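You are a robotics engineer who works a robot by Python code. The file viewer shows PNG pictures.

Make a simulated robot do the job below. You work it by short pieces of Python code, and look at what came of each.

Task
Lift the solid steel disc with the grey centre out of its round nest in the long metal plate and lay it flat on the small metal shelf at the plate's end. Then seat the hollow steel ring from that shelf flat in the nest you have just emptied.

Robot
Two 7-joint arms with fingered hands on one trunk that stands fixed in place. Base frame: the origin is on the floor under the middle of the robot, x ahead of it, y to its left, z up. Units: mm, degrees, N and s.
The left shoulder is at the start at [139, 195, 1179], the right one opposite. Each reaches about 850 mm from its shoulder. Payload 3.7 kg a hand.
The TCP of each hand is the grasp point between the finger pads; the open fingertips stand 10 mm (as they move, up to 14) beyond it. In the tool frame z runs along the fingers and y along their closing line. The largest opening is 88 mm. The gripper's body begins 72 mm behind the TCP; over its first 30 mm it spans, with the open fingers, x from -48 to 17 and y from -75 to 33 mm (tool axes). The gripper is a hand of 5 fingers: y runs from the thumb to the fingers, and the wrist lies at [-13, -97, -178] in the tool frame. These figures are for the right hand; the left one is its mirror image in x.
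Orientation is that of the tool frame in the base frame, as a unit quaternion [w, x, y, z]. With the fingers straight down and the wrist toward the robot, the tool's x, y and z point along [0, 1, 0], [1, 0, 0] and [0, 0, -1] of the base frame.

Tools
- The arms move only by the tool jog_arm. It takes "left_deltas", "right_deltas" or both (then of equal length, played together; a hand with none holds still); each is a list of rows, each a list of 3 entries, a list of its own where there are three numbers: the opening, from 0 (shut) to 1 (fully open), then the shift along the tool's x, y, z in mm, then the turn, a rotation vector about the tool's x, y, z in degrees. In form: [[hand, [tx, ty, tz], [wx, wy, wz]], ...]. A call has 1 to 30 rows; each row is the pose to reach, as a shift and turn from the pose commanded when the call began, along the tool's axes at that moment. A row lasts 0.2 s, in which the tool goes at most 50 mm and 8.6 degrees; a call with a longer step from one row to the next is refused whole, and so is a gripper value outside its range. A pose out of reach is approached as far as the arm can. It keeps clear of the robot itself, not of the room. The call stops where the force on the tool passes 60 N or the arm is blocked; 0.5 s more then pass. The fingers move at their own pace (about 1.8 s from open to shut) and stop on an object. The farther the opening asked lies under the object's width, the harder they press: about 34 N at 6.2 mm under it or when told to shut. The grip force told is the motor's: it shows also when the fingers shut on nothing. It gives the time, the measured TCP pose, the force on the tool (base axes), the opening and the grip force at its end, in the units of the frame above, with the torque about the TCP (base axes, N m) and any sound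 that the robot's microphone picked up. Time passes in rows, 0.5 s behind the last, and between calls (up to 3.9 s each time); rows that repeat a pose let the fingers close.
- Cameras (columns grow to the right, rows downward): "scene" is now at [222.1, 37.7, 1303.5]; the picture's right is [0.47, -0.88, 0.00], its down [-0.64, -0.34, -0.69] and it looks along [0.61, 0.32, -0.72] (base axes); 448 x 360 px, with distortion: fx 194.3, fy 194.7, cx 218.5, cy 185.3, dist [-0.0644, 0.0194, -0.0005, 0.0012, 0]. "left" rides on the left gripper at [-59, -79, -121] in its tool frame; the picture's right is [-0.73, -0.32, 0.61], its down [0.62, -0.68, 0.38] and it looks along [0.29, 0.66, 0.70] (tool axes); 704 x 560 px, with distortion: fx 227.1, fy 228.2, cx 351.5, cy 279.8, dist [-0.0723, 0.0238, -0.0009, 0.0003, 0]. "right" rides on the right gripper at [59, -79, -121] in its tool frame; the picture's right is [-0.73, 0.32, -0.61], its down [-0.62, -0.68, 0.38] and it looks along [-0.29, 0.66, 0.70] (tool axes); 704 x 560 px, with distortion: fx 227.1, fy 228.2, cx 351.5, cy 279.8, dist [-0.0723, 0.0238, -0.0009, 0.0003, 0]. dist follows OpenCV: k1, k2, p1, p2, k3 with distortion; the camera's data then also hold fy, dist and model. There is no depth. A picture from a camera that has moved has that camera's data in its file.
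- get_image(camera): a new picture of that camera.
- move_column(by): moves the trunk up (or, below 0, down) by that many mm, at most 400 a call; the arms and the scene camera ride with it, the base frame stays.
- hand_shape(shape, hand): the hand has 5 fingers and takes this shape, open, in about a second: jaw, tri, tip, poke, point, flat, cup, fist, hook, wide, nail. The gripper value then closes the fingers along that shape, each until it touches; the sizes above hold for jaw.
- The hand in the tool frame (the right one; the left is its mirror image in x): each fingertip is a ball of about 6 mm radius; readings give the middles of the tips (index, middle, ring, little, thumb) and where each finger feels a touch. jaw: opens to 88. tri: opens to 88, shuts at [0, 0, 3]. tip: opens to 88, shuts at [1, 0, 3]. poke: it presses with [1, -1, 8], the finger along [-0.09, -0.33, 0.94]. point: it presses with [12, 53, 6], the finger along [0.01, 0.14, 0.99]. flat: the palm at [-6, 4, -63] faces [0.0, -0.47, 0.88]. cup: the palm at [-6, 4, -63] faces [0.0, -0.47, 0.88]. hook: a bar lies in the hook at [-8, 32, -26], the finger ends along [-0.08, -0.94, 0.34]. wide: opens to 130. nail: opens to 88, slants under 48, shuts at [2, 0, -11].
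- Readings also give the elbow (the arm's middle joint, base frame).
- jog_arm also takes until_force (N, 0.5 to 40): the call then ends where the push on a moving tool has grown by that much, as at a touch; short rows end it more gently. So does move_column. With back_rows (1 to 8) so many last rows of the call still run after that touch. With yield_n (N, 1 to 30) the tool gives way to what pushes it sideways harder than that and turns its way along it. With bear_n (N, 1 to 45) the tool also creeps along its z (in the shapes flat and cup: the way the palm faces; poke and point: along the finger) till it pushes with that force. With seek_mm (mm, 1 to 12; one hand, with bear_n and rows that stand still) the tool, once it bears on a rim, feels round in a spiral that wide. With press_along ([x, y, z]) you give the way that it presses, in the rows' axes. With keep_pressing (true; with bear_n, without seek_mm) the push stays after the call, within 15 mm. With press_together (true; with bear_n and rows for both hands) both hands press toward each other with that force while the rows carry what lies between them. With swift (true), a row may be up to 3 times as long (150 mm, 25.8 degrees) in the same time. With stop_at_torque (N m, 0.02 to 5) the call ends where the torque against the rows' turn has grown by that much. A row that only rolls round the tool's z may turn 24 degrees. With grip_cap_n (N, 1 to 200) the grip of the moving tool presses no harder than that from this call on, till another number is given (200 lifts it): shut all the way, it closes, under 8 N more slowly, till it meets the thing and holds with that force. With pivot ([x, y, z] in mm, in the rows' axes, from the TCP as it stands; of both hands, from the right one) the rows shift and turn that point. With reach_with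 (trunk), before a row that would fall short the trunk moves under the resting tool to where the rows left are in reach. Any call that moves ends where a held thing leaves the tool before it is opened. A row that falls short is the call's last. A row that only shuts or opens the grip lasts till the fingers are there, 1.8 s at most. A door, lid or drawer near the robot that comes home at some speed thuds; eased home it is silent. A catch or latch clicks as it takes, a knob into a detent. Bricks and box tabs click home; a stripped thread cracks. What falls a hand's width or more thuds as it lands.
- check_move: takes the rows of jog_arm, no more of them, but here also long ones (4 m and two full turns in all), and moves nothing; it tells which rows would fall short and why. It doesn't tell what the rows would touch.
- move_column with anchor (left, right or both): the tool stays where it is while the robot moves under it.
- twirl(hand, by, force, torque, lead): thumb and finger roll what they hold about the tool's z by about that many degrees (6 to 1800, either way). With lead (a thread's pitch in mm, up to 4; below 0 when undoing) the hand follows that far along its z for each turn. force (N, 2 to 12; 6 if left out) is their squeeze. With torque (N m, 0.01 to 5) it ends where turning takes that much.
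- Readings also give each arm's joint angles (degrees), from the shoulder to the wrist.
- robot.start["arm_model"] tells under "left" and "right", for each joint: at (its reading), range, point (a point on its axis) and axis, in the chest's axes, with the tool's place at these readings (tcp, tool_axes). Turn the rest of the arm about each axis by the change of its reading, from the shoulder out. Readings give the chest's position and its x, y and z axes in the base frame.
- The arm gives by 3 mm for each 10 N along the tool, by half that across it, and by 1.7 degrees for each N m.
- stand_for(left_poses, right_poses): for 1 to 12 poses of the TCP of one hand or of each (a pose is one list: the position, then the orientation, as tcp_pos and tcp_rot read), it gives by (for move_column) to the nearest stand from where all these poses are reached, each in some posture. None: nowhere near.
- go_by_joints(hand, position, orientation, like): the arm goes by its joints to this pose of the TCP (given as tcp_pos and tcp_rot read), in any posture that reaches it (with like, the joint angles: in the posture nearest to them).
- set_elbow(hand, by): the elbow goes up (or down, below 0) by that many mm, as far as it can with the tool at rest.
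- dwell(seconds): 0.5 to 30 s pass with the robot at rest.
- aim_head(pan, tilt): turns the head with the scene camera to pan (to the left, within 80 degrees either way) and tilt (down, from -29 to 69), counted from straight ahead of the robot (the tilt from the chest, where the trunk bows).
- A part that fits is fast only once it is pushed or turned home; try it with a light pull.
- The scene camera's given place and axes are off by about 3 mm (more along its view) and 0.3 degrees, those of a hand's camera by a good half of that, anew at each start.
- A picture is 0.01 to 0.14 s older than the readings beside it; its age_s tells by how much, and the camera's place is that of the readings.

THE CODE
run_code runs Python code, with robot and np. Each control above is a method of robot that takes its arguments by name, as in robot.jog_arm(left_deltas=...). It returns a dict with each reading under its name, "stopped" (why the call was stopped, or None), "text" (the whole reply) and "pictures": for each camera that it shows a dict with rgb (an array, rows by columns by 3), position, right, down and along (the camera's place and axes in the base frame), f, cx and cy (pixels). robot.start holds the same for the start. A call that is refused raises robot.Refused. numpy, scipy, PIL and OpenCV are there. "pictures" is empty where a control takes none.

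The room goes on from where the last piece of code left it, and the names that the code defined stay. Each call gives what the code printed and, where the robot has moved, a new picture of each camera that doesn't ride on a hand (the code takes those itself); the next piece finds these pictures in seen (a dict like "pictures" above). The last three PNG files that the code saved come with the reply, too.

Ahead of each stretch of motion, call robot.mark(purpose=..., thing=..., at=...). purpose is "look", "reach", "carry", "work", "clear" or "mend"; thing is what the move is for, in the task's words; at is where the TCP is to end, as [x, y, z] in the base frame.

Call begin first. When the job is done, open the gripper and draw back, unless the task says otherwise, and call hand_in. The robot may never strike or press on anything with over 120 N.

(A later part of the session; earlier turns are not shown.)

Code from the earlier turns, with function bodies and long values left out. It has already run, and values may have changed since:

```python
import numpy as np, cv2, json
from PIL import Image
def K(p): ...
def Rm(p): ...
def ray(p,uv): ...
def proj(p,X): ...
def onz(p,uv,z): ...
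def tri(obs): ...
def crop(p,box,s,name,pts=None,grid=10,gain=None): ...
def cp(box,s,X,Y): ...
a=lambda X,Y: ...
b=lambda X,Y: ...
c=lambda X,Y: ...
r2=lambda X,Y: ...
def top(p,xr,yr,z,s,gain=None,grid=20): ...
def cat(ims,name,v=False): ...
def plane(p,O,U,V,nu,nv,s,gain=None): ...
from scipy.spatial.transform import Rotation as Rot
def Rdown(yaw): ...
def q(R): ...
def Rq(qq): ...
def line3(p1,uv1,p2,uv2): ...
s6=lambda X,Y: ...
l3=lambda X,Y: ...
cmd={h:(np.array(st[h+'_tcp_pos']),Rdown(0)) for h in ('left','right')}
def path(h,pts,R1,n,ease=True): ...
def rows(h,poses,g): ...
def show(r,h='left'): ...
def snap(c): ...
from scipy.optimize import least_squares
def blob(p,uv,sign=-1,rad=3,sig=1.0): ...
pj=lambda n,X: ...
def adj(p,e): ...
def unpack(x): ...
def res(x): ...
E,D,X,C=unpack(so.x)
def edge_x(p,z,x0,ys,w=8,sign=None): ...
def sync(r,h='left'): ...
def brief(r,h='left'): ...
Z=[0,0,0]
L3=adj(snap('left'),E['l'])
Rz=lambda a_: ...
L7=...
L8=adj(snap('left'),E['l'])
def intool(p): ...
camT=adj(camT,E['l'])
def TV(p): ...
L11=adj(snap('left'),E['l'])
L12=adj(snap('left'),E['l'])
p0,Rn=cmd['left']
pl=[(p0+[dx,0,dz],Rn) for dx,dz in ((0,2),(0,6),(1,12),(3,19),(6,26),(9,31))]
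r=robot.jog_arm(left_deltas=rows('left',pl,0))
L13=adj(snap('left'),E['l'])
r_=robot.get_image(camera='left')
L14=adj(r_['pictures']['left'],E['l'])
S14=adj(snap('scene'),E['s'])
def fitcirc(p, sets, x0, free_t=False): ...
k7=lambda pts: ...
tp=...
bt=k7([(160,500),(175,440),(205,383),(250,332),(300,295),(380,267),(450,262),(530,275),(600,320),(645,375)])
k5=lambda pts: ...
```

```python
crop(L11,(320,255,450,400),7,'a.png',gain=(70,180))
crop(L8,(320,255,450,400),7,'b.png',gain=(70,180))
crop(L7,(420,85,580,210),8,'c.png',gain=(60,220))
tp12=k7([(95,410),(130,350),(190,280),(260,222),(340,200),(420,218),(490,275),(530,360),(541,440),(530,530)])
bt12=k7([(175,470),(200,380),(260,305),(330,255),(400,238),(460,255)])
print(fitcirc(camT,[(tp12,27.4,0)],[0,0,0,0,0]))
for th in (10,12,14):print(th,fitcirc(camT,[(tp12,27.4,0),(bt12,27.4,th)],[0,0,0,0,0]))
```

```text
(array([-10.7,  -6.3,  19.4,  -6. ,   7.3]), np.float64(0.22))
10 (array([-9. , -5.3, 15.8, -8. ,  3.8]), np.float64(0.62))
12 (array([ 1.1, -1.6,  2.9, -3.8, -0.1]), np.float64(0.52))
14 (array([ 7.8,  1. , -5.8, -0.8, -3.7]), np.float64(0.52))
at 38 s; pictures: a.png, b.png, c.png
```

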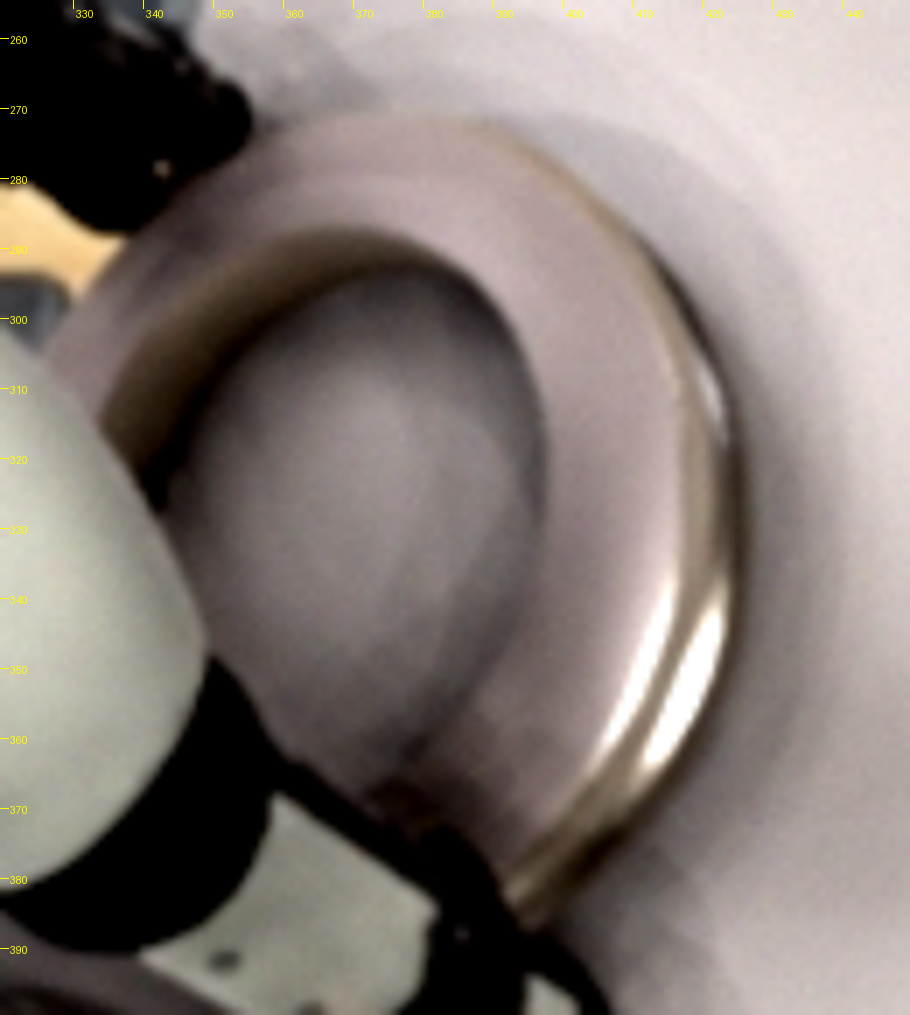

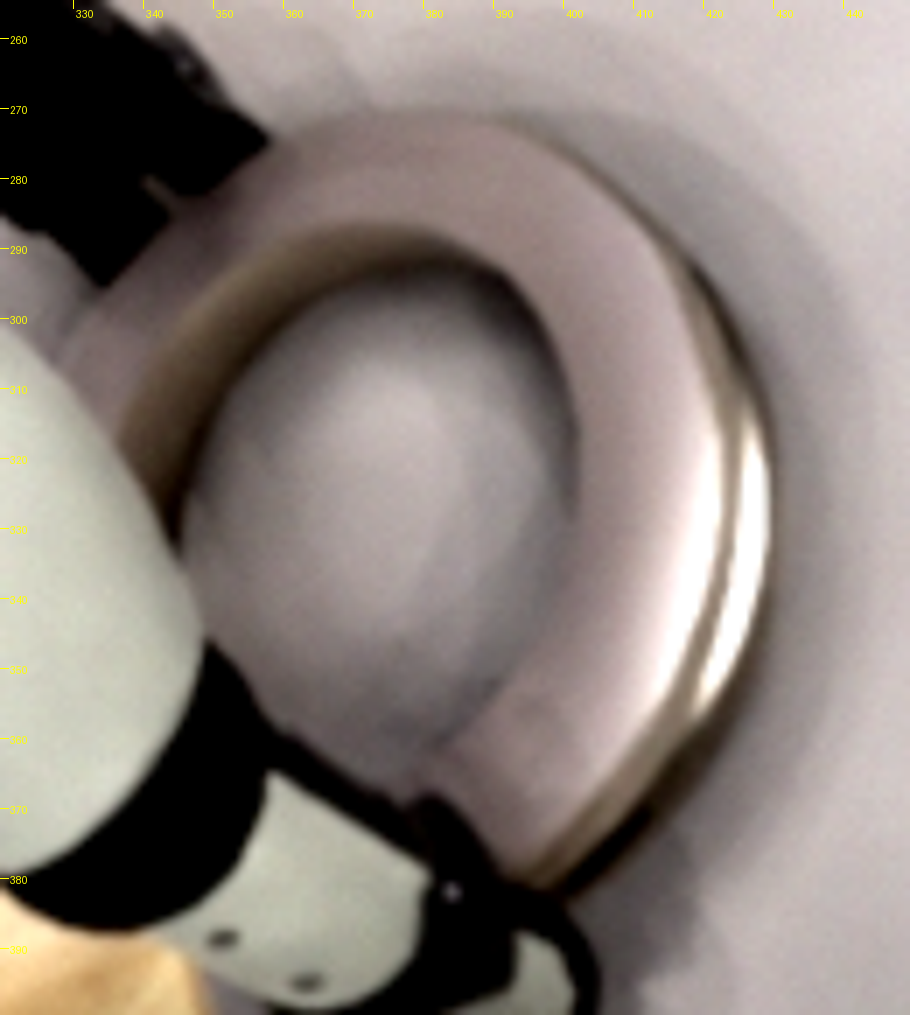

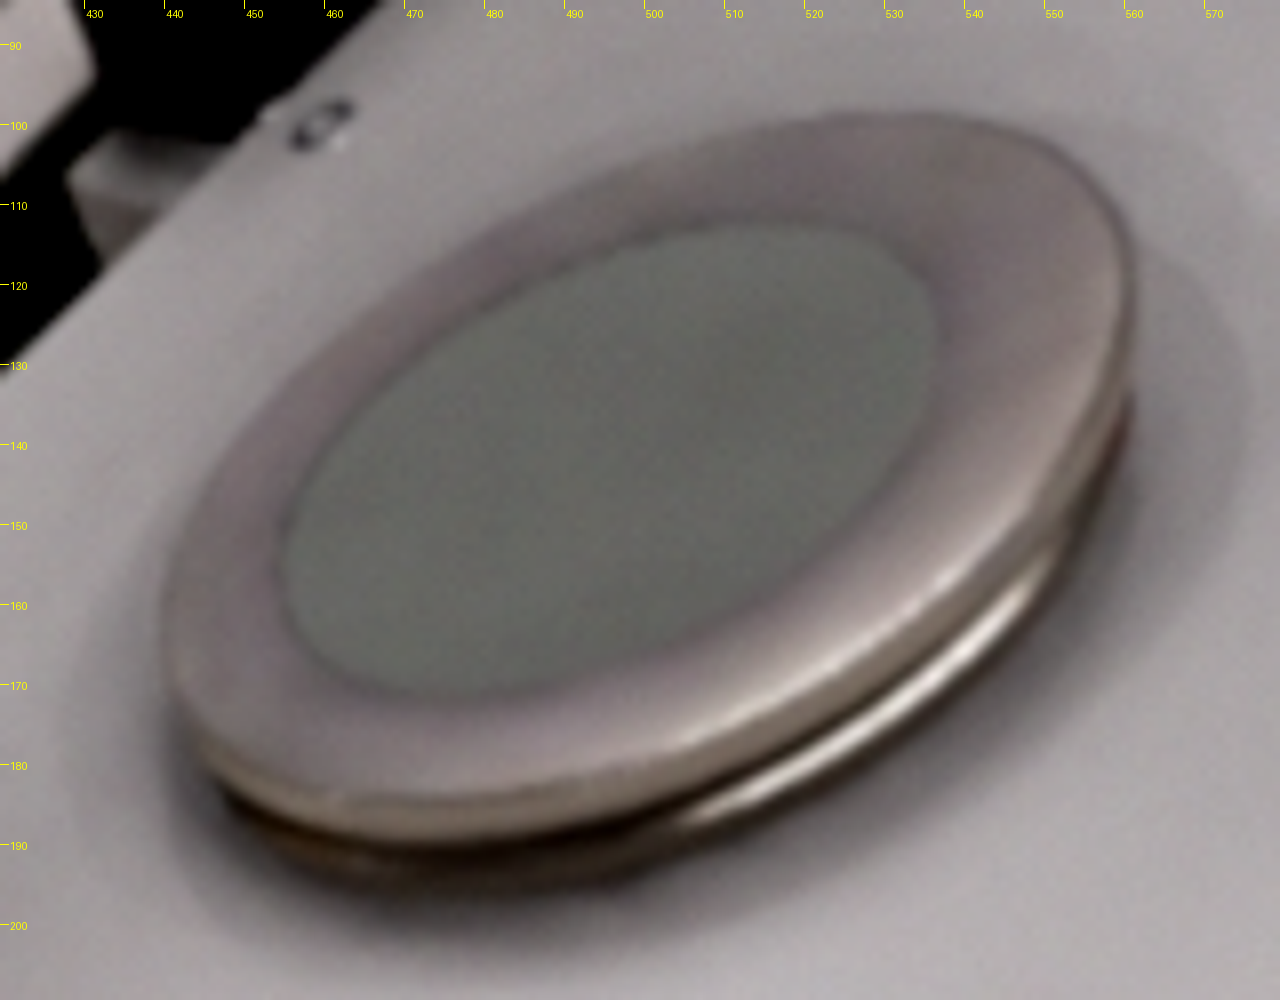

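```python
Rlev=lambda yaw,th=-20.5,ph=0:Rdown(yaw)*Rot.from_rotvec([ph,th,0],degrees=True)
pl=path('left',[(642,440,929)],Rlev(8),10)
chk=pl+[(np.array([665,300,930.]),Rlev(-5)),(np.array([683,113,925.]),Rlev(-15)),(np.array([683,113,895.]),Rlev(-15))]
ck=robot.check_move(left_deltas=rows('left',chk,0))['text'];print(ck)
if ck.startswith('every row'):
    r=robot.jog_arm(left_deltas=rows('left',pl,0));brief(r);sync(r)
    L15=adj(snap('left'),E['l'])
    crop(L15,(320,255,450,400),7,'a.png',pts=[tp,bt])
    Image.fromarray(L15['rgb']).resize((1408,1120),Image.BICUBIC).save('b.png')
```

```text
every row is in reach
left fingertips at the last pose, as now bent (base frame): [[724.0, 94.0, 895.0], [724.0, 109.0, 890.0], [690.0, 152.0, 939.0], [692.0, 163.0, 940.0], [645.0, 123.0, 892.0]]
clock: 40.2
left_tcp_pos: [642.9, 440.5, 929.0]
left_tcp_rot: [0.138, 0.644, 0.743, -0.117]
left_ft_force: [0.9, 1.3, -2.5]
left_torque: [0.02, 0.0, -0.03]
left_opening: 74.0
left_grasp_force: 17.8
left_shape: tri
left_fingertips: [[-6.7, 42.6, 4.2], [7.7, 39.8, 2.6], [21.2, -4.1, -55.0], [31.6, -4.4, -59.2], [0.5, -40.8, 3.2]]
left_touch: [[-6.7, 39.8, 3.0], [6.3, 37.0, 3.9], -, -, [0.6, -36.6, 3.5]]
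left_joint angles: [-46.4, 106.7, 40.2, 86.1, 114.5, -25.5, 11.7]
left_elbow: [251.3, 509.1, 1209.7]
left joints allow a turn about the tool's z of: [0.0, 0.0]
chest position: [119.7, -0.8, 1185.4]
at 40 s; pictures: scene, a.png, b.png
```

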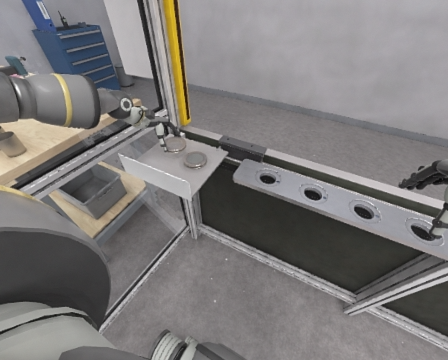

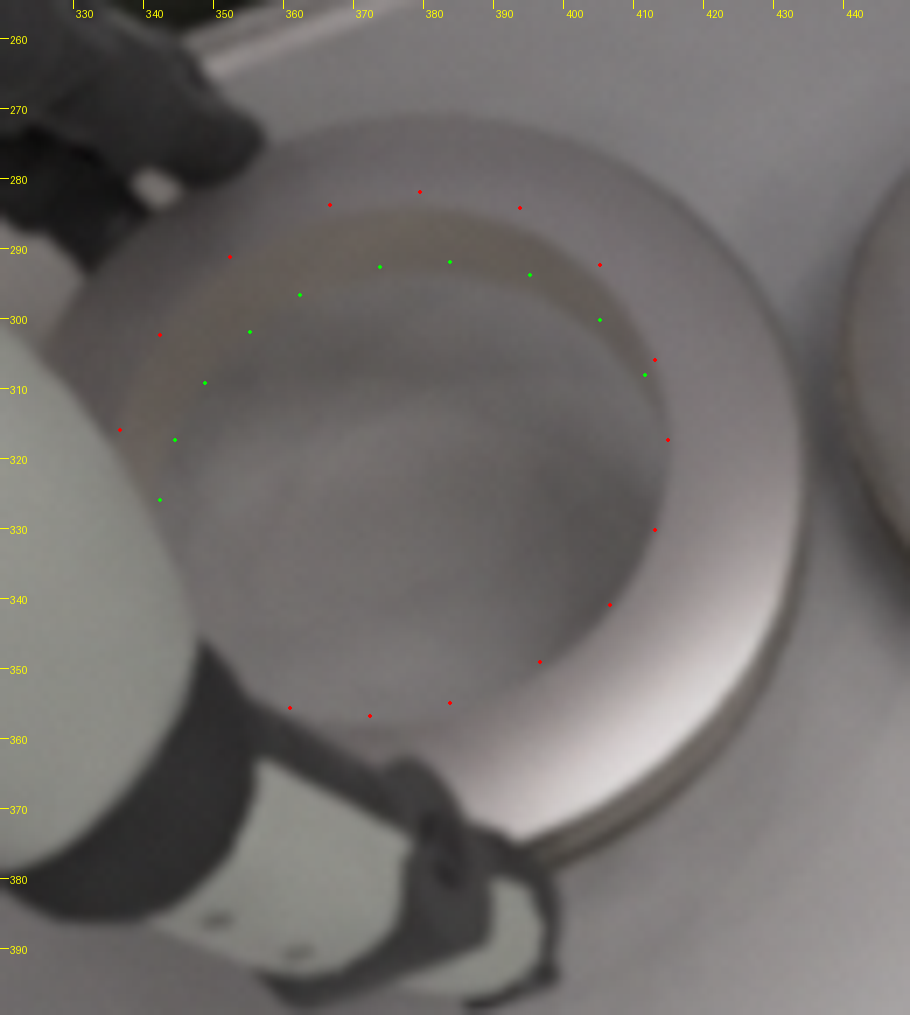

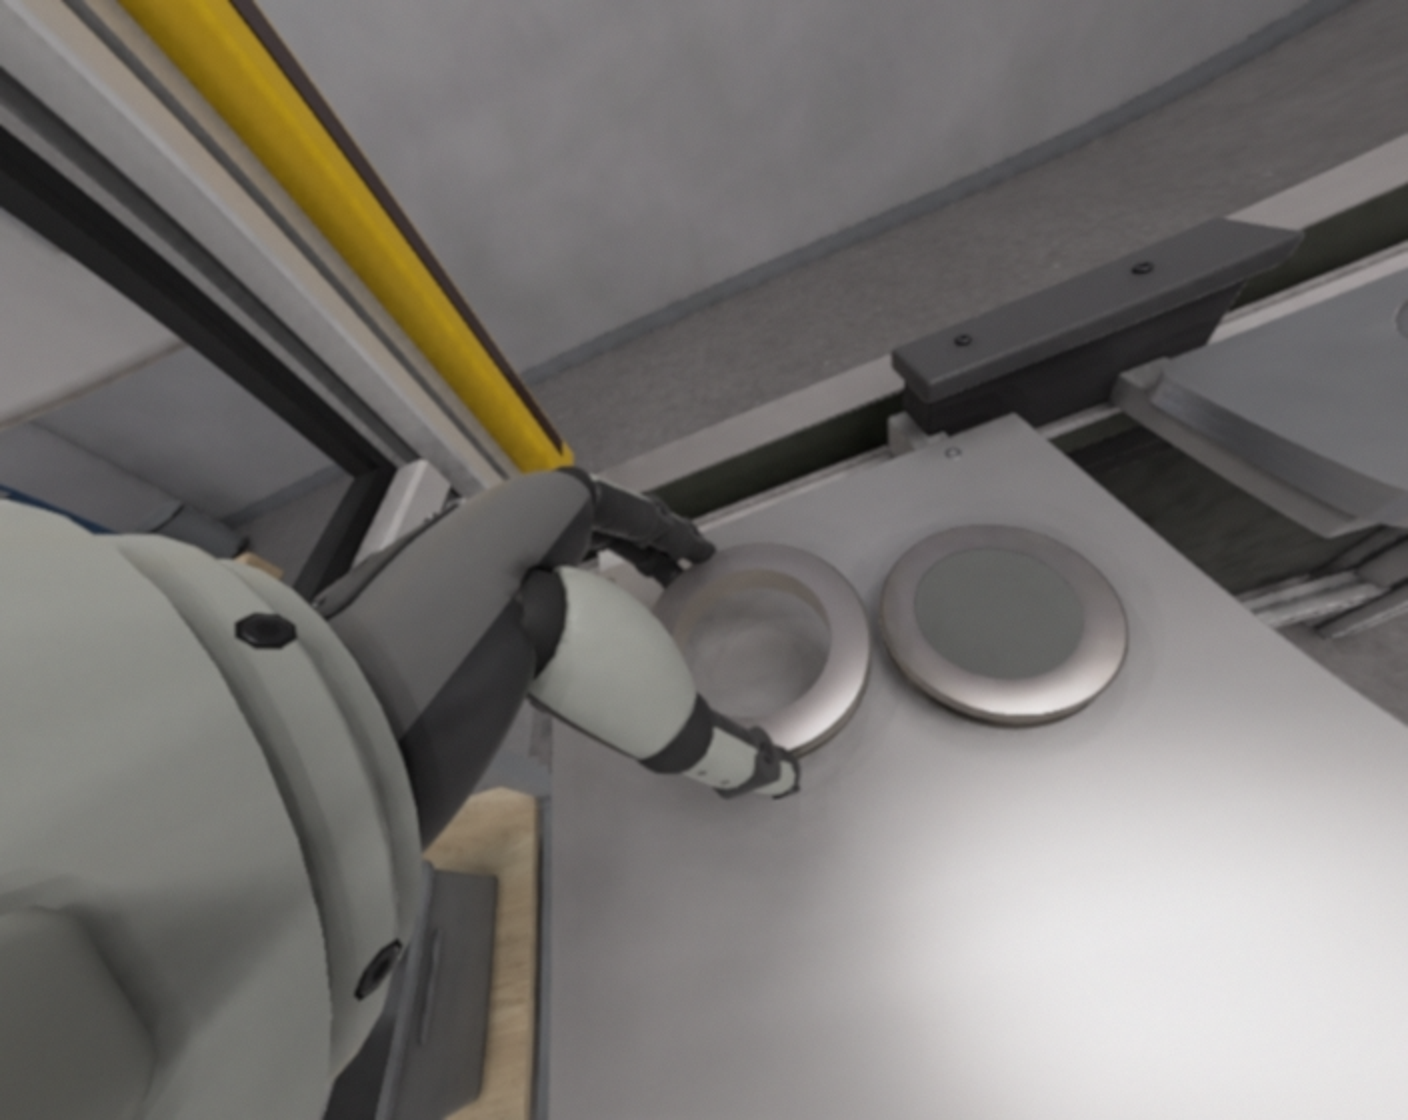

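```python
L16=adj(snap('left'),E['l'])
crop(L16,(320,255,450,400),7,'a.png',gain=(70,150))
im1=Image.fromarray(L14['rgb'][250:310,320:380]).resize((720,720),Image.BICUBIC);im2=Image.fromarray(L16['rgb'][250:310,320:380]).resize((720,720),Image.BICUBIC)
cat([im1,im2],'b.png')
S16=adj(snap('scene'),E['s'])
crop(S16,(140,105,220,175),12,'c.png')
```

```text
at 40 s; pictures: a.png, b.png, c.png
```

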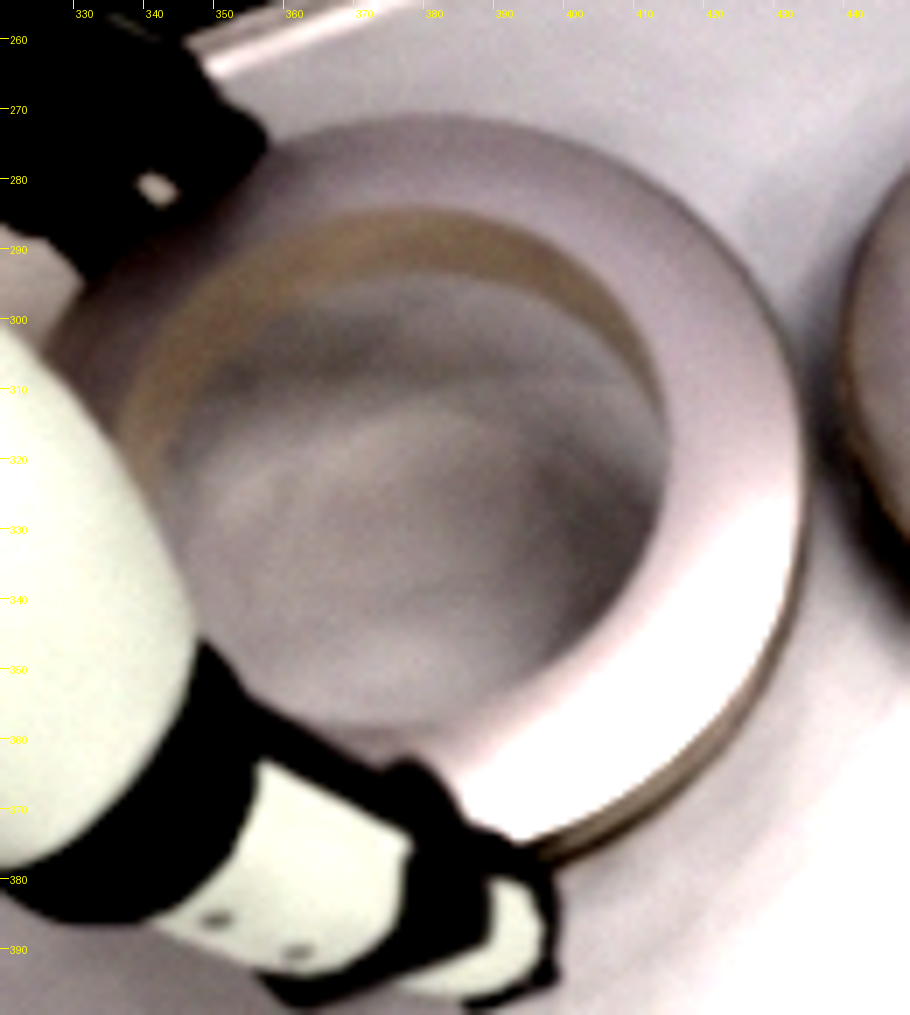

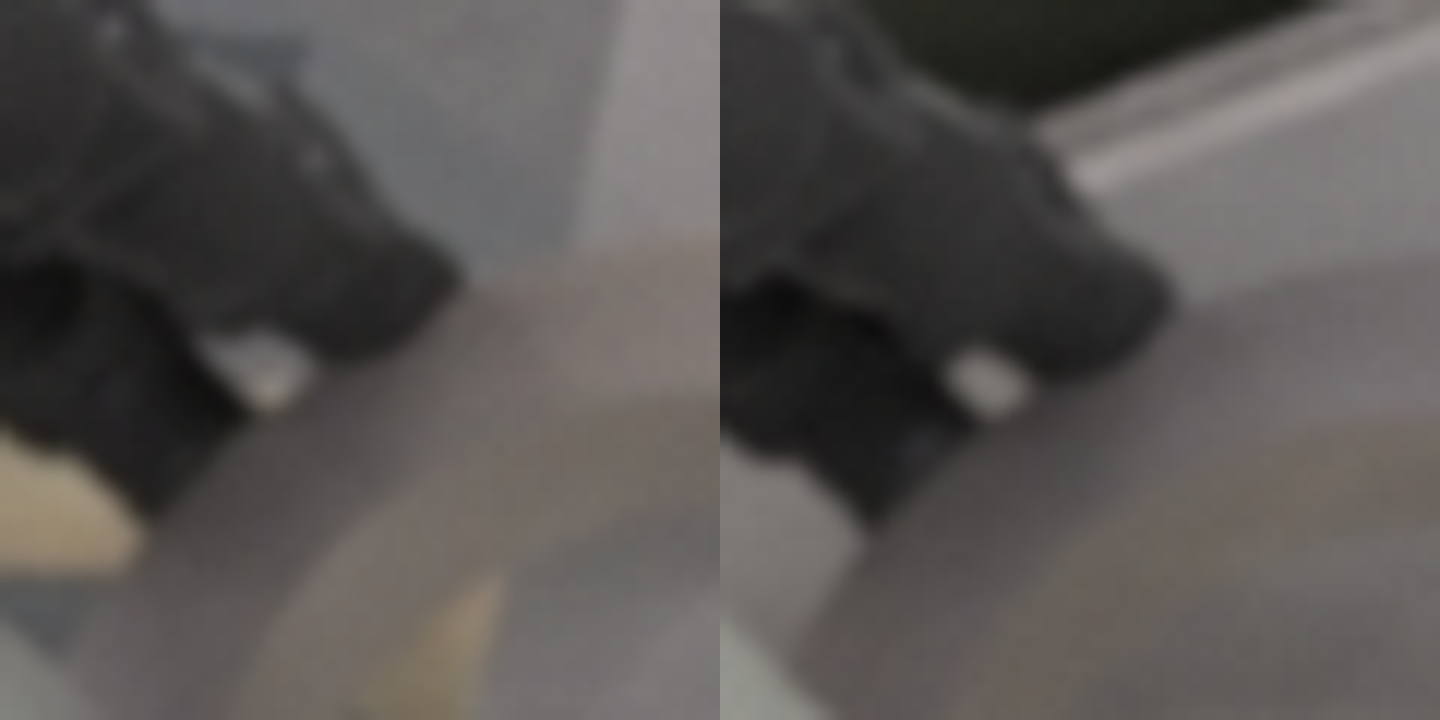

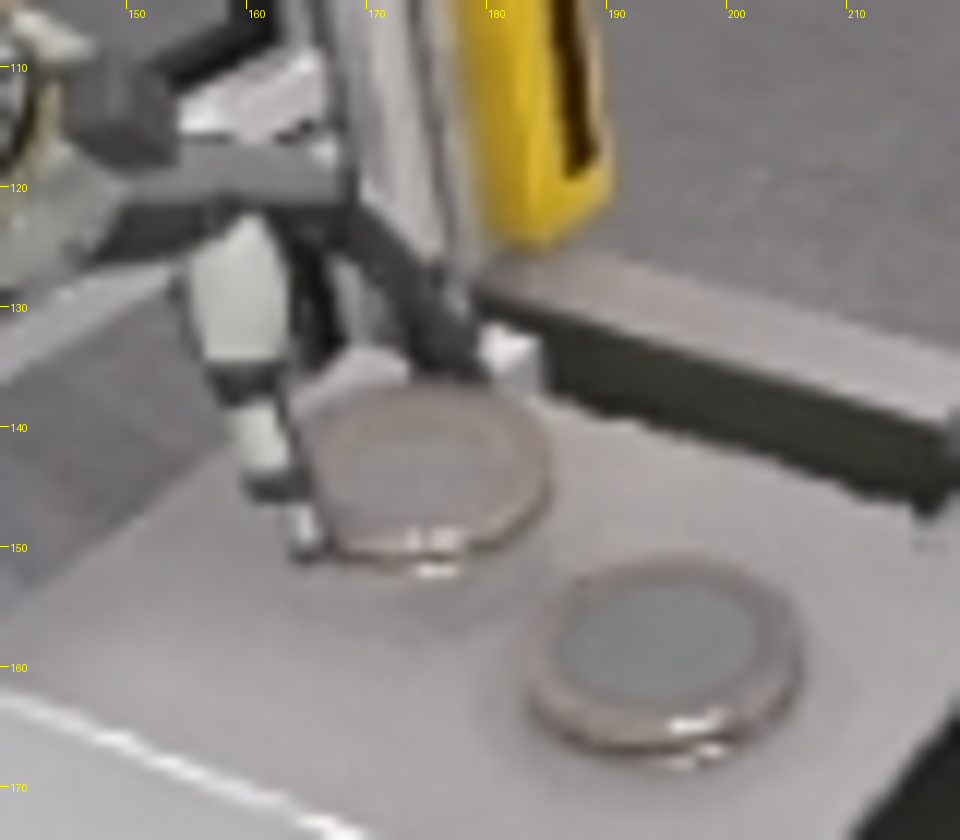

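```python
tp16=k7([(118,430),(155,350),(225,268),(320,218),(420,205),(520,222),(600,277),(655,360),(670,450),(657,530),(615,605),(545,668),(455,713),(380,726)])
bt16=k7([(165,480),(200,395),(250,340),(310,298),(380,274),(450,272),(530,288),(600,330),(645,380)])
print('tool',fitcirc(camT,[(tp16,27.4,0),(bt16,27.4,12)],[3,-9,-4,20,0]))
fb=fitcirc(L16,[(tp16,27.4,0),(bt16,27.4,12)],[643,430,925,0,0]);print('base',fb)
robot.mark(purpose='mend',thing='hollow steel ring',at=[640,460,899])
p0,Rn=cmd['left']
pl=path('left',[(641,455,922),(640,460,909)],Rn,4)
r=robot.jog_arm(left_deltas=rows('left',pl,0));sync(r);print(r['stopped'],r['left_tcp_pos'],r['left_opening'])
p0,Rn=cmd['left']
pl=[(np.array([p0[0],p0[1],z]),Rn) for z in (905.5,902.5,900,898,896,894.5,893)]
r=robot.jog_arm(left_deltas=rows('left',pl,0),until_force=3.5);brief(r);sync(r)
L17=adj(snap('left'),E['l'])
crop(L17,(320,255,450,400),7,'a.png',pts=[tp16,bt16])
top(L17,(580,700),(390,510),896,7,grid=10).save('b.png')
```

```text
tool (array([ 2.9, -8.7, -4.5, 21.5,  0.3]), np.float64(0.32))
base (array([6.454e+02, 4.304e+02, 9.269e+02, 5.000e-01, 2.000e-01]), np.float64(0.32))
None [639.9, 459.8, 907.6] 74.0
clock: 43.2
left_tcp_pos: [639.6, 458.9, 898.4]
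left_tcp_rot: [0.137, 0.644, 0.743, -0.118]
left_ft_force: [0.2, -0.1, -0.9]
left_torque: [-0.03, 0.09, -0.03]
left_opening: 74.0
left_grasp_force: 18.3
left_shape: tri
left_fingertips: [[-6.7, 42.6, 4.2], [7.4, 39.9, 4.1], [21.2, -4.1, -55.0], [31.6, -4.4, -59.2], [0.5, -40.8, 3.2]]
left_touch: [[-6.8, 39.8, 2.3], [6.7, 36.0, 1.8], -, -, [0.3, -36.7, 2.2]]
left_joint angles: [-54.2, 107.6, 42.6, 80.9, 125.2, -22.9, -0.3]
left_elbow: [256.9, 506.2, 1199.5]
left joints allow a turn about the tool's z of: [20.0, 0.0]
chest position: [118.3, 0.9, 1187.5]
stopped in row 7 (left hand): the force on the tool changed by as much as was asked; the commanded pose now lies on the row's line, as far along as the tool got
at 43 s; pictures: scene, a.png, b.png
```

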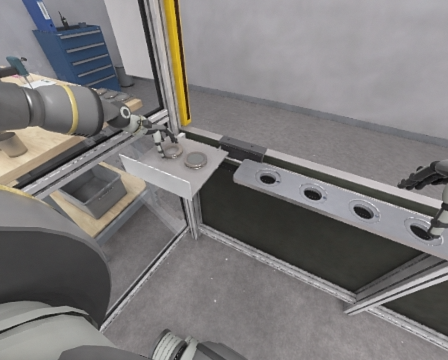

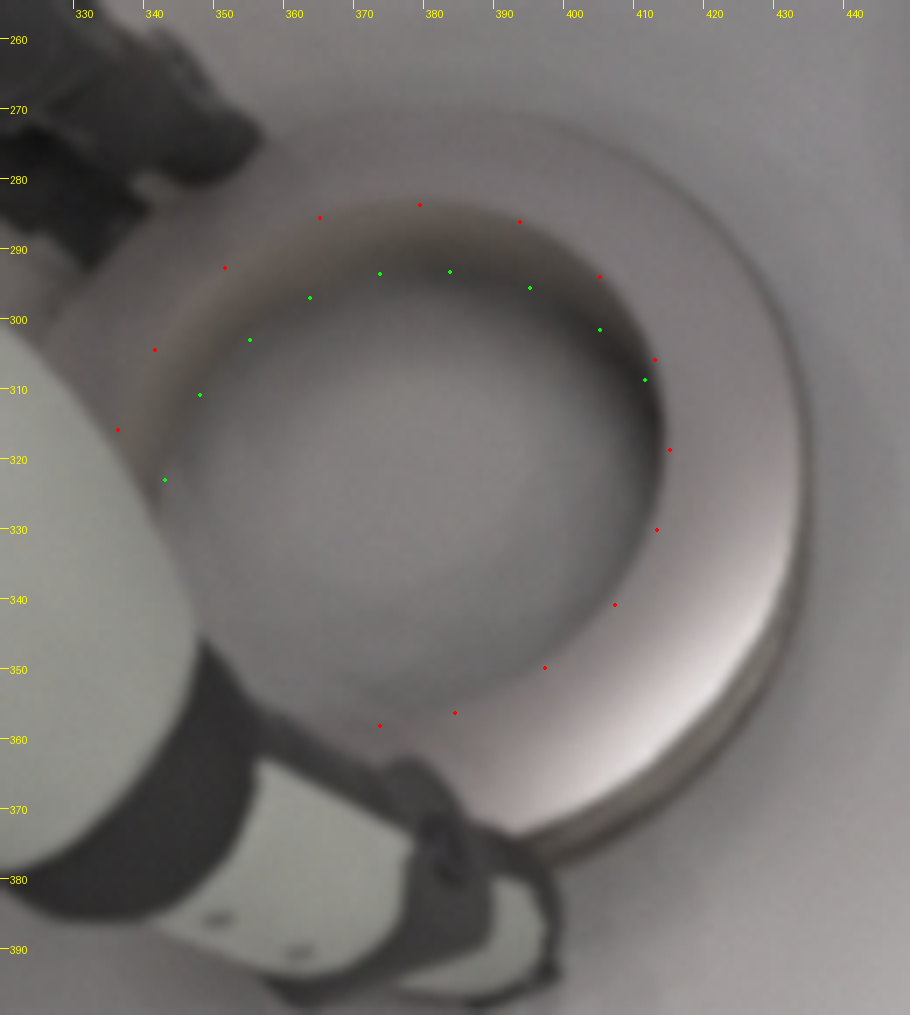

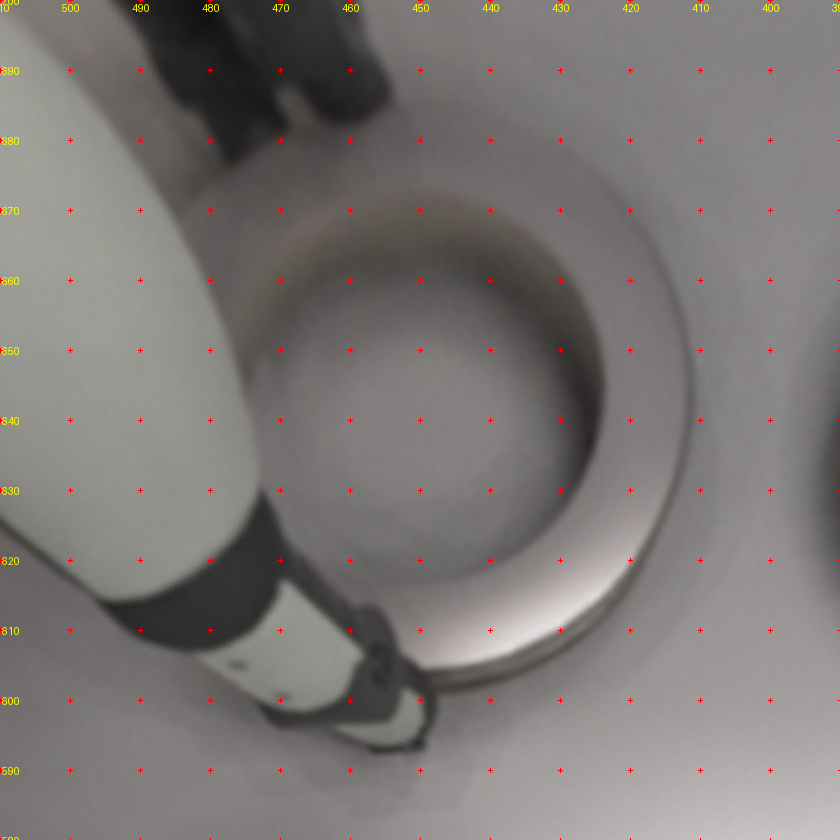

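```python
robot.mark(purpose='mend',thing='hollow steel ring',at=[678,451,895])
p0,Rn=cmd['left']
pre=[(p0,Rn),(p0,Rn),(p0+[0,0,8],Rn),(p0+[0,0,17],Rn)]
save=cmd['left'];cmd['left']=pre[-1]
pl=path('left',[(660,455,920),(678,451,912)],Rdown(0),7);cmd['left']=save
g=[1,1,1,1,1]+[0.38]*6
ck=robot.check_move(left_deltas=rows('left',pre+pl+[(np.array([678,451,892.]),Rdown(0)),(np.array([690,300,925.]),Rdown(-10)),(np.array([712,93,920.]),Rdown(-22)),(np.array([712,93,890.]),Rdown(-22))],1))['text'];print(ck)
if ck.startswith('every row'):
    r=robot.jog_arm(left_deltas=rows('left',pre+pl,g));brief(r);sync(r)
    L18=adj(snap('left'),E['l'])
    crop(L18,(300,250,500,460),5,'a.png')
    top(L18,(590,710),(390,510),896,7,grid=10).save('b.png')
```

```text
left hand would fall short: row 15 (row 15: joint 1, 2 at its end (1 is at the shoulder); short by 27.0 mm and 0.0 degrees; another posture of the arm reaches the last pose; with reach_with the robot looks for a place from which the rows are in reach)
left fingertips at the last pose, as now bent (base frame): [[748.0, 71.0, 885.0], [751.0, 86.0, 885.0], [715.0, 115.0, 944.0], [718.0, 124.0, 948.0], [673.0, 110.0, 886.0]]
at 43 s; pictures: scene
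```

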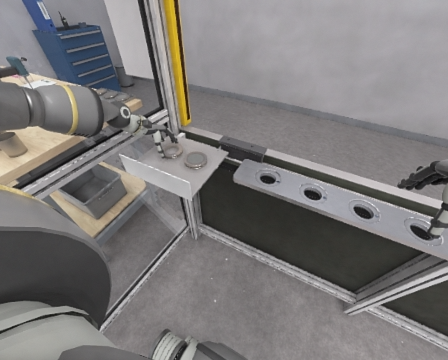

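```python
for yaw in (-10,-30,-40,-50,-60,-75):
    u=np.array([np.cos(np.radians(yaw)),np.sin(np.radians(yaw)),0]);T=np.array([680.5,104.3,0])+33.5*u
    ex=[(np.array([678,451,892.]),Rdown(0)),(np.array([678,451,925.]),Rdown(0)),(np.array([690,300,930.]),Rdown(yaw*.4)),(T+[0,0,920],Rdown(yaw)),(T+[0,0,885],Rdown(yaw))]
    print(yaw,T.round(),robot.check_move(left_deltas=rows('left',pre+pl+ex,1))['text'].split('\n')[0])
```

```text
-10 [713.  98.   0.] left hand would fall short: row 15, 16 (row 15: joint 1, 2 at its end (1 is at the shoulder); short by 6.0 mm and 0.0 degrees; another posture of the arm reaches the last pose; with reach_with the robot looks for a place from which the rows are in reach)
-30 [710.  88.   0.] left hand would fall short: row 16 (row 16: joint 1, 2 at its end (1 is at the shoulder); short by 30.0 mm and 0.0 degrees; another posture of the arm reaches the last pose; with reach_with the robot looks for a place from which the rows are in reach)
-40 [706.  83.   0.] left hand would fall short: row 16 (row 16: joint 1, 2 at its end (1 is at the shoulder); short by 30.0 mm and 0.0 degrees; another posture of the arm reaches the last pose; with reach_with the robot looks for a place from which the rows are in reach)
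-50 [702.  79.   0.] left hand would fall short: row 16 (row 16: joint 1, 2 at its end (1 is at the shoulder); short by 36.0 mm and 0.0 degrees; another posture of the arm reaches the last pose; with reach_with the robot looks for a place from which the rows are in reach)
-60 [697.  75.   0.] left hand would fall short: row 15, 16 (row 15: joint 1, 2 at its end (1 is at the shoulder); short by 8.0 mm and 1.0 degrees; another posture of the arm reaches the last pose; with reach_with the robot looks for a place from which the rows are in reach)
-75 [689.  72.   0.] left hand would fall short: row 15, 16 (row 15: joint 1, 2 at its end (1 is at the shoulder); short by 19.0 mm and 4.0 degrees; another posture of the arm reaches the last pose; with reach_with the robot looks for a place from which the rows are in reach)
at 43 s; pictures: scene
```

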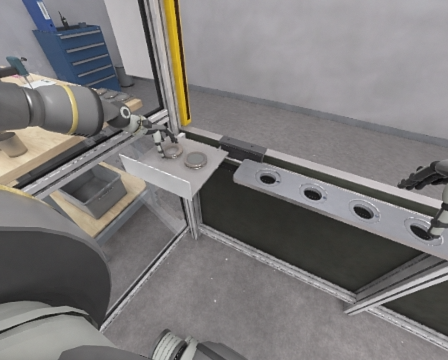

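```python
r=robot.jog_arm(left_deltas=rows('left',pre+pl,g));brief(r);sync(r)
if r['stopped'] is None:
    r=robot.move_column(by=-60,anchor='left');print(r['text']);sync(r);sync(r,'right')
L18=adj(snap('left'),E['l'])
crop(L18,(300,250,500,460),5,'a.png')
top(L18,(590,710),(390,510),896,7,grid=10).save('b.png')
for yaw in (-15,-25,-35):
    u=np.array([np.cos(np.radians(yaw)),np.sin(np.radians(yaw)),0]);T=np.array([680.5,104.3,0])+33.5*u
    ex=[(np.array([678,451,892.]),Rdown(0)),(np.array([678,451,925.]),Rdown(0)),(np.array([690,300,930.]),Rdown(yaw*.4)),(T+[0,0,920],Rdown(yaw)),(T+[0,0,880],Rdown(yaw))]
    print(yaw,T.round(),robot.check_move(left_deltas=rows('left',ex,1))['text'].split('\n')[0])
```

```text
clock: 47.1
left_tcp_pos: [677.5, 451.8, 911.6]
left_tcp_rot: [-0.002, 0.707, 0.707, 0.002]
left_ft_force: [-0.6, 0.7, -0.5]
left_torque: [-0.04, -0.01, 0.01]
left_opening: 34.3
left_grasp_force: 0.0
left_shape: tri
left_fingertips: [[-7.8, 23.1, 3.9], [6.5, 23.6, 3.1], [20.9, -5.6, -46.5], [30.9, -7.3, -52.7], [0.3, -23.9, 1.1]]
left_joint angles: [-44.8, 121.7, 28.0, 80.7, 100.7, -20.8, 18.0]
left_elbow: [315.9, 471.5, 1245.6]
left joints allow a turn about the tool's z of: [0.0, 0.0]
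chest position: [118.3, 0.7, 1187.6]
clock: 48.8
left_tcp_pos: [678.0, 451.8, 912.8]
left_tcp_rot: [0.0, 0.707, 0.707, 0.002]
left_ft_force: [-0.6, 0.1, -0.1]
left_torque: [0.01, -0.01, -0.03]
left_opening: 33.3
left_grasp_force: 0.1
left_shape: tri
left_fingertips: [[-7.8, 23.1, 3.9], [6.5, 23.6, 3.1], [20.9, -5.6, -46.5], [30.9, -7.3, -52.7], [-0.4, -23.2, 2.7]]
left_joint angles: [-13.6, 110.2, 22.8, 95.3, 88.6, -33.3, 23.8]
left_elbow: [292.7, 503.1, 1195.5]
right_tcp_pos: [538.4, -168.6, 1003.1]
right_tcp_rot: [0.001, 0.609, 0.793, -0.001]
right_ft_force: [-0.3, 0.3, -0.4]
right_torque: [0.01, 0.01, 0.01]
right_opening: 87.8
right_grasp_force: 0.0
right_shape: jaw
right_fingertips: [[4.7, 49.1, 2.3], [-9.1, 49.6, 2.4], [-22.7, 50.2, 0.2], [-35.8, 48.0, -15.7], [0.2, -50.7, 1.5]]
right_joint angles: [95.3, 62.2, -50.0, 141.6, -113.1, 91.0, -123.9]
right_elbow: [358.5, -480.4, 1070.5]
trunk travel left (down, up): [-142.0, 273.0]
chest position: [169.7, -0.8, 1128.9]
chest axes: [[0.8832, 0.0, -0.4691], [0.0, 1.0, 0.0], [0.4691, 0.0, 0.8832]]
head pan, tilt: [27.9, 46.2]
-15 [713.  96.   0.] every row is in reach
-25 [711.  90.   0.] every row is in reach
-35 [708.  85.   0.] every row is in reach
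at 49 s; pictures: scene, a.png, b.png
```

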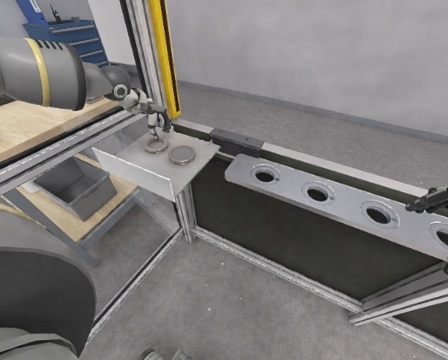

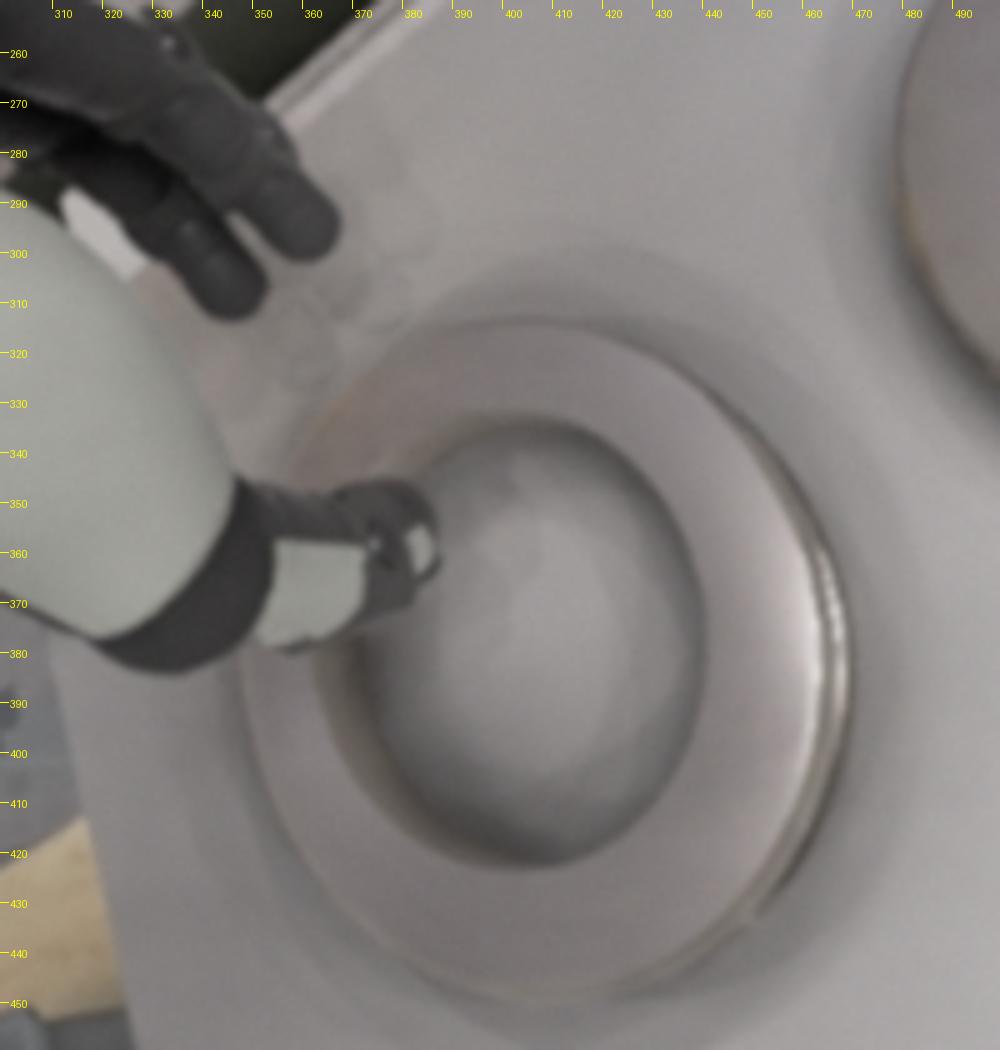

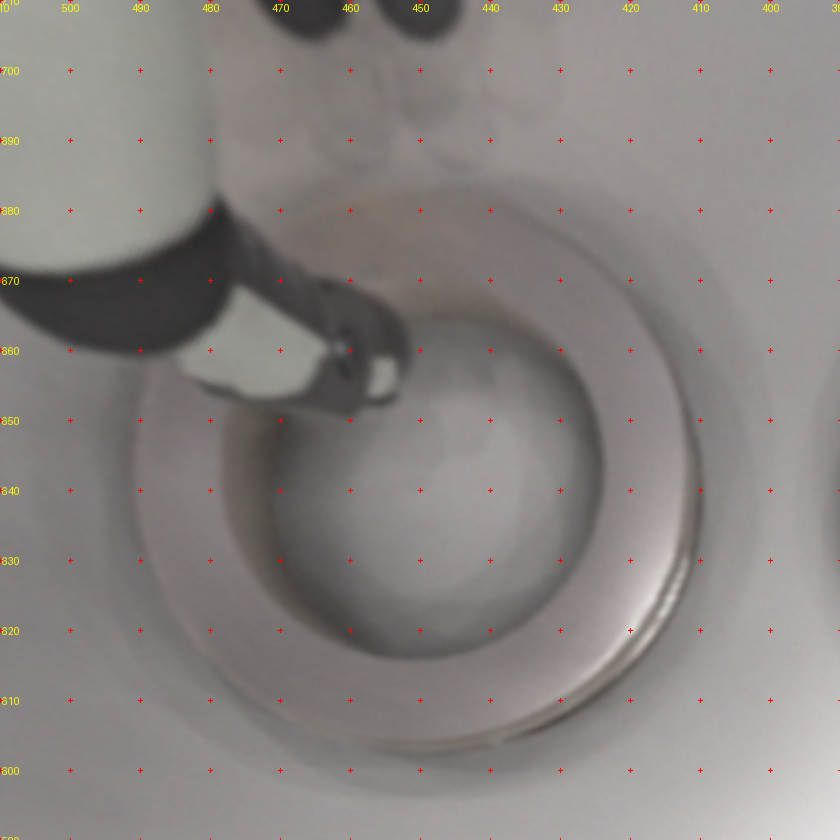

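```python
p0,Rn=cmd['left']
tgt=np.array([676.9,451.4,895.0])
pl=[(p0+(tgt-p0)*np.array([min(1,s*2),min(1,s*2),s]),Rn) for s in (.25,.55,.8,.95,1)]
r=robot.jog_arm(left_deltas=rows('left',pl,0.38),until_force=4);brief(r);sync(r)
dz=float(np.clip(r['left_tcp_pos'][2]-895.2,-1.5,1.5))
if r['stopped'] is None:
    r=robot.jog_arm(left_deltas=[[0,[0,0,dz],Z]]*5,grip_cap_n=28);brief(r);sync(r)
L19=adj(snap('left'),E['l'])
crop(L19,(300,250,500,460),5,'a.png')
```

```text
clock: 50.2
left_tcp_pos: [677.4, 452.4, 894.4]
left_tcp_rot: [-0.002, 0.707, 0.707, 0.002]
left_ft_force: [-0.6, -0.3, 0.3]
left_torque: [0.0, -0.04, -0.04]
left_opening: 33.3
left_grasp_force: 0.0
left_shape: tri
left_fingertips: [[-7.8, 23.1, 3.9], [6.5, 23.6, 3.1], [20.9, -5.6, -46.5], [30.9, -7.3, -52.7], [-0.4, -23.2, 2.7]]
left_touch: [[-11.3, 24.2, 9.8], -, -, -, -]
left_joint angles: [-16.1, 110.6, 22.4, 95.1, 87.1, -30.6, 25.3]
left_elbow: [295.2, 500.4, 1189.0]
left joints allow a turn about the tool's z of: [0.0, -180.0]
chest position: [171.3, 0.3, 1127.2]
clock: 52.4
left_tcp_pos: [677.4, 452.2, 894.7]
left_tcp_rot: [-0.001, 0.707, 0.707, 0.002]
left_ft_force: [-1.0, -1.2, -0.6]
left_mean force: [0.27, -0.39, 0.01]
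left_torque: [-0.04, -0.09, 0.01]
left_opening: 3.4
left_grasp_force: 27.3
left_shape: tri
left_fingertips: [[-8.2, 6.0, 3.6], [8.0, 7.3, 2.5], [20.3, -6.3, -51.7], [30.1, -7.2, -56.9], [1.7, -11.0, 2.3]]
left_touch: [[-7.4, 4.2, 3.3], [7.8, 4.4, 2.4], -, -, [1.1, -6.2, 2.1]]
left_joint angles: [-16.0, 110.6, 22.4, 95.1, 87.1, -30.6, 25.3]
left_elbow: [296.5, 501.5, 1188.4]
left joints allow a turn about the tool's z of: [0.0, -180.0]
chest position: [171.4, 0.4, 1127.2]
at 52 s; pictures: scene, a.png
```

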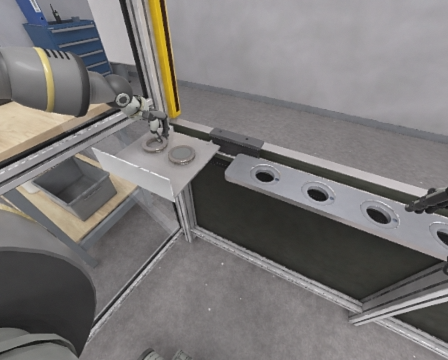

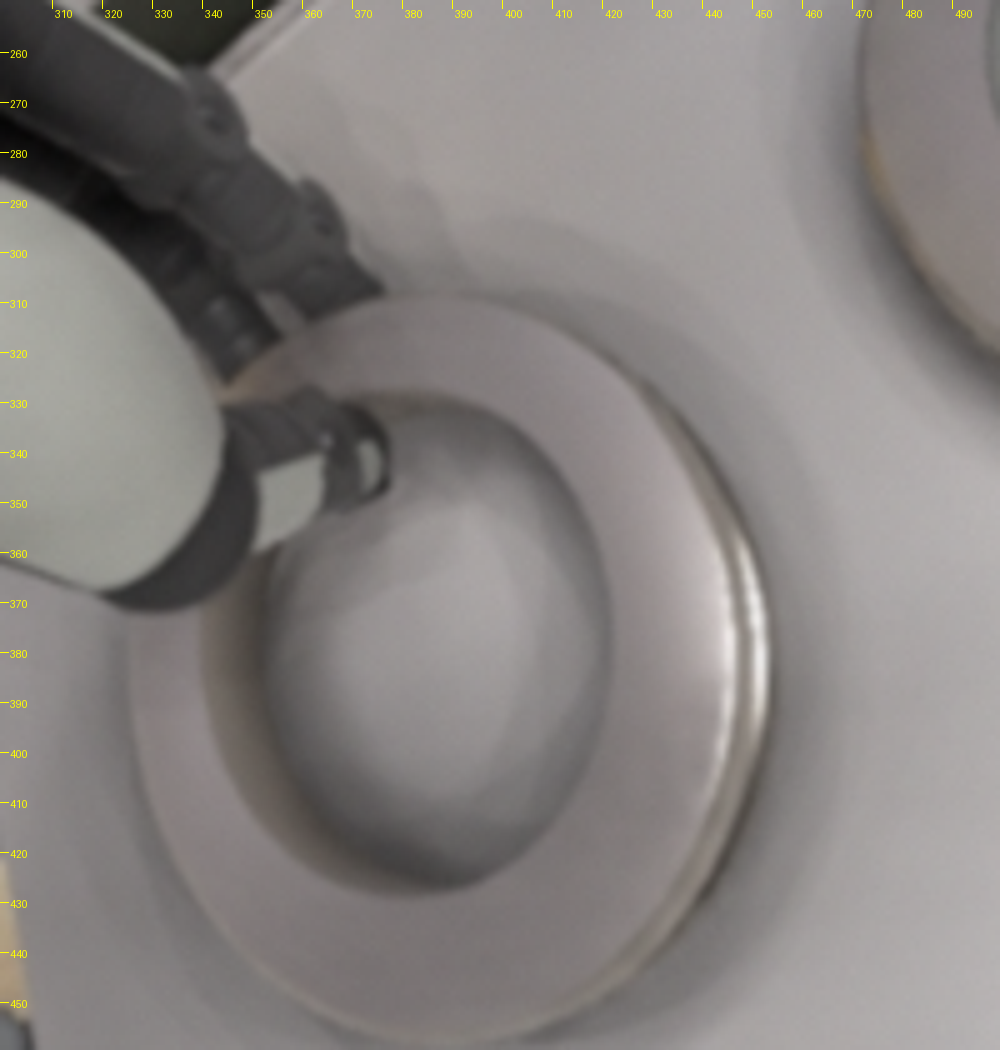

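```python
robot.mark(purpose='carry',thing='hollow steel ring',at=[712,93,893])
p0,Rn=cmd['left']
pl=[(p0+[0,0,dz],Rn) for dz in (2,7,14,22,29,33)]
r=robot.jog_arm(left_deltas=rows('left',pl,0));brief(r);sync(r)
L20=adj(snap('left'),E['l'])
crop(L20,(310,295,470,470),6,'a.png',gain=(70,190))
crop(L19,(310,295,470,470),6,'b.png',gain=(70,190))
```

```text
clock: 53.9
left_tcp_pos: [678.4, 451.8, 928.9]
left_tcp_rot: [0.001, 0.707, 0.708, 0.003]
left_ft_force: [0.0, 1.0, -1.4]
left_torque: [0.04, -0.08, -0.03]
left_opening: 2.8
left_grasp_force: 28.3
left_shape: tri
left_fingertips: [[-9.0, 7.2, 4.1], [8.7, 6.7, 2.9], [21.8, -5.1, -55.0], [31.3, -5.9, -58.4], [-0.3, -10.7, 1.8]]
left_touch: [[-6.3, 3.8, 4.7], [7.3, 3.9, 2.6], -, -, [0.5, -8.1, 2.1]]
left_joint angles: [-10.9, 109.6, 22.9, 95.8, 89.5, -35.8, 22.7]
left_elbow: [286.0, 506.0, 1197.9]
left joints allow a turn about the tool's z of: [120.0, -180.0]
chest position: [171.5, 0.4, 1127.2]
at 54 s; pictures: scene, a.png, b.png
```

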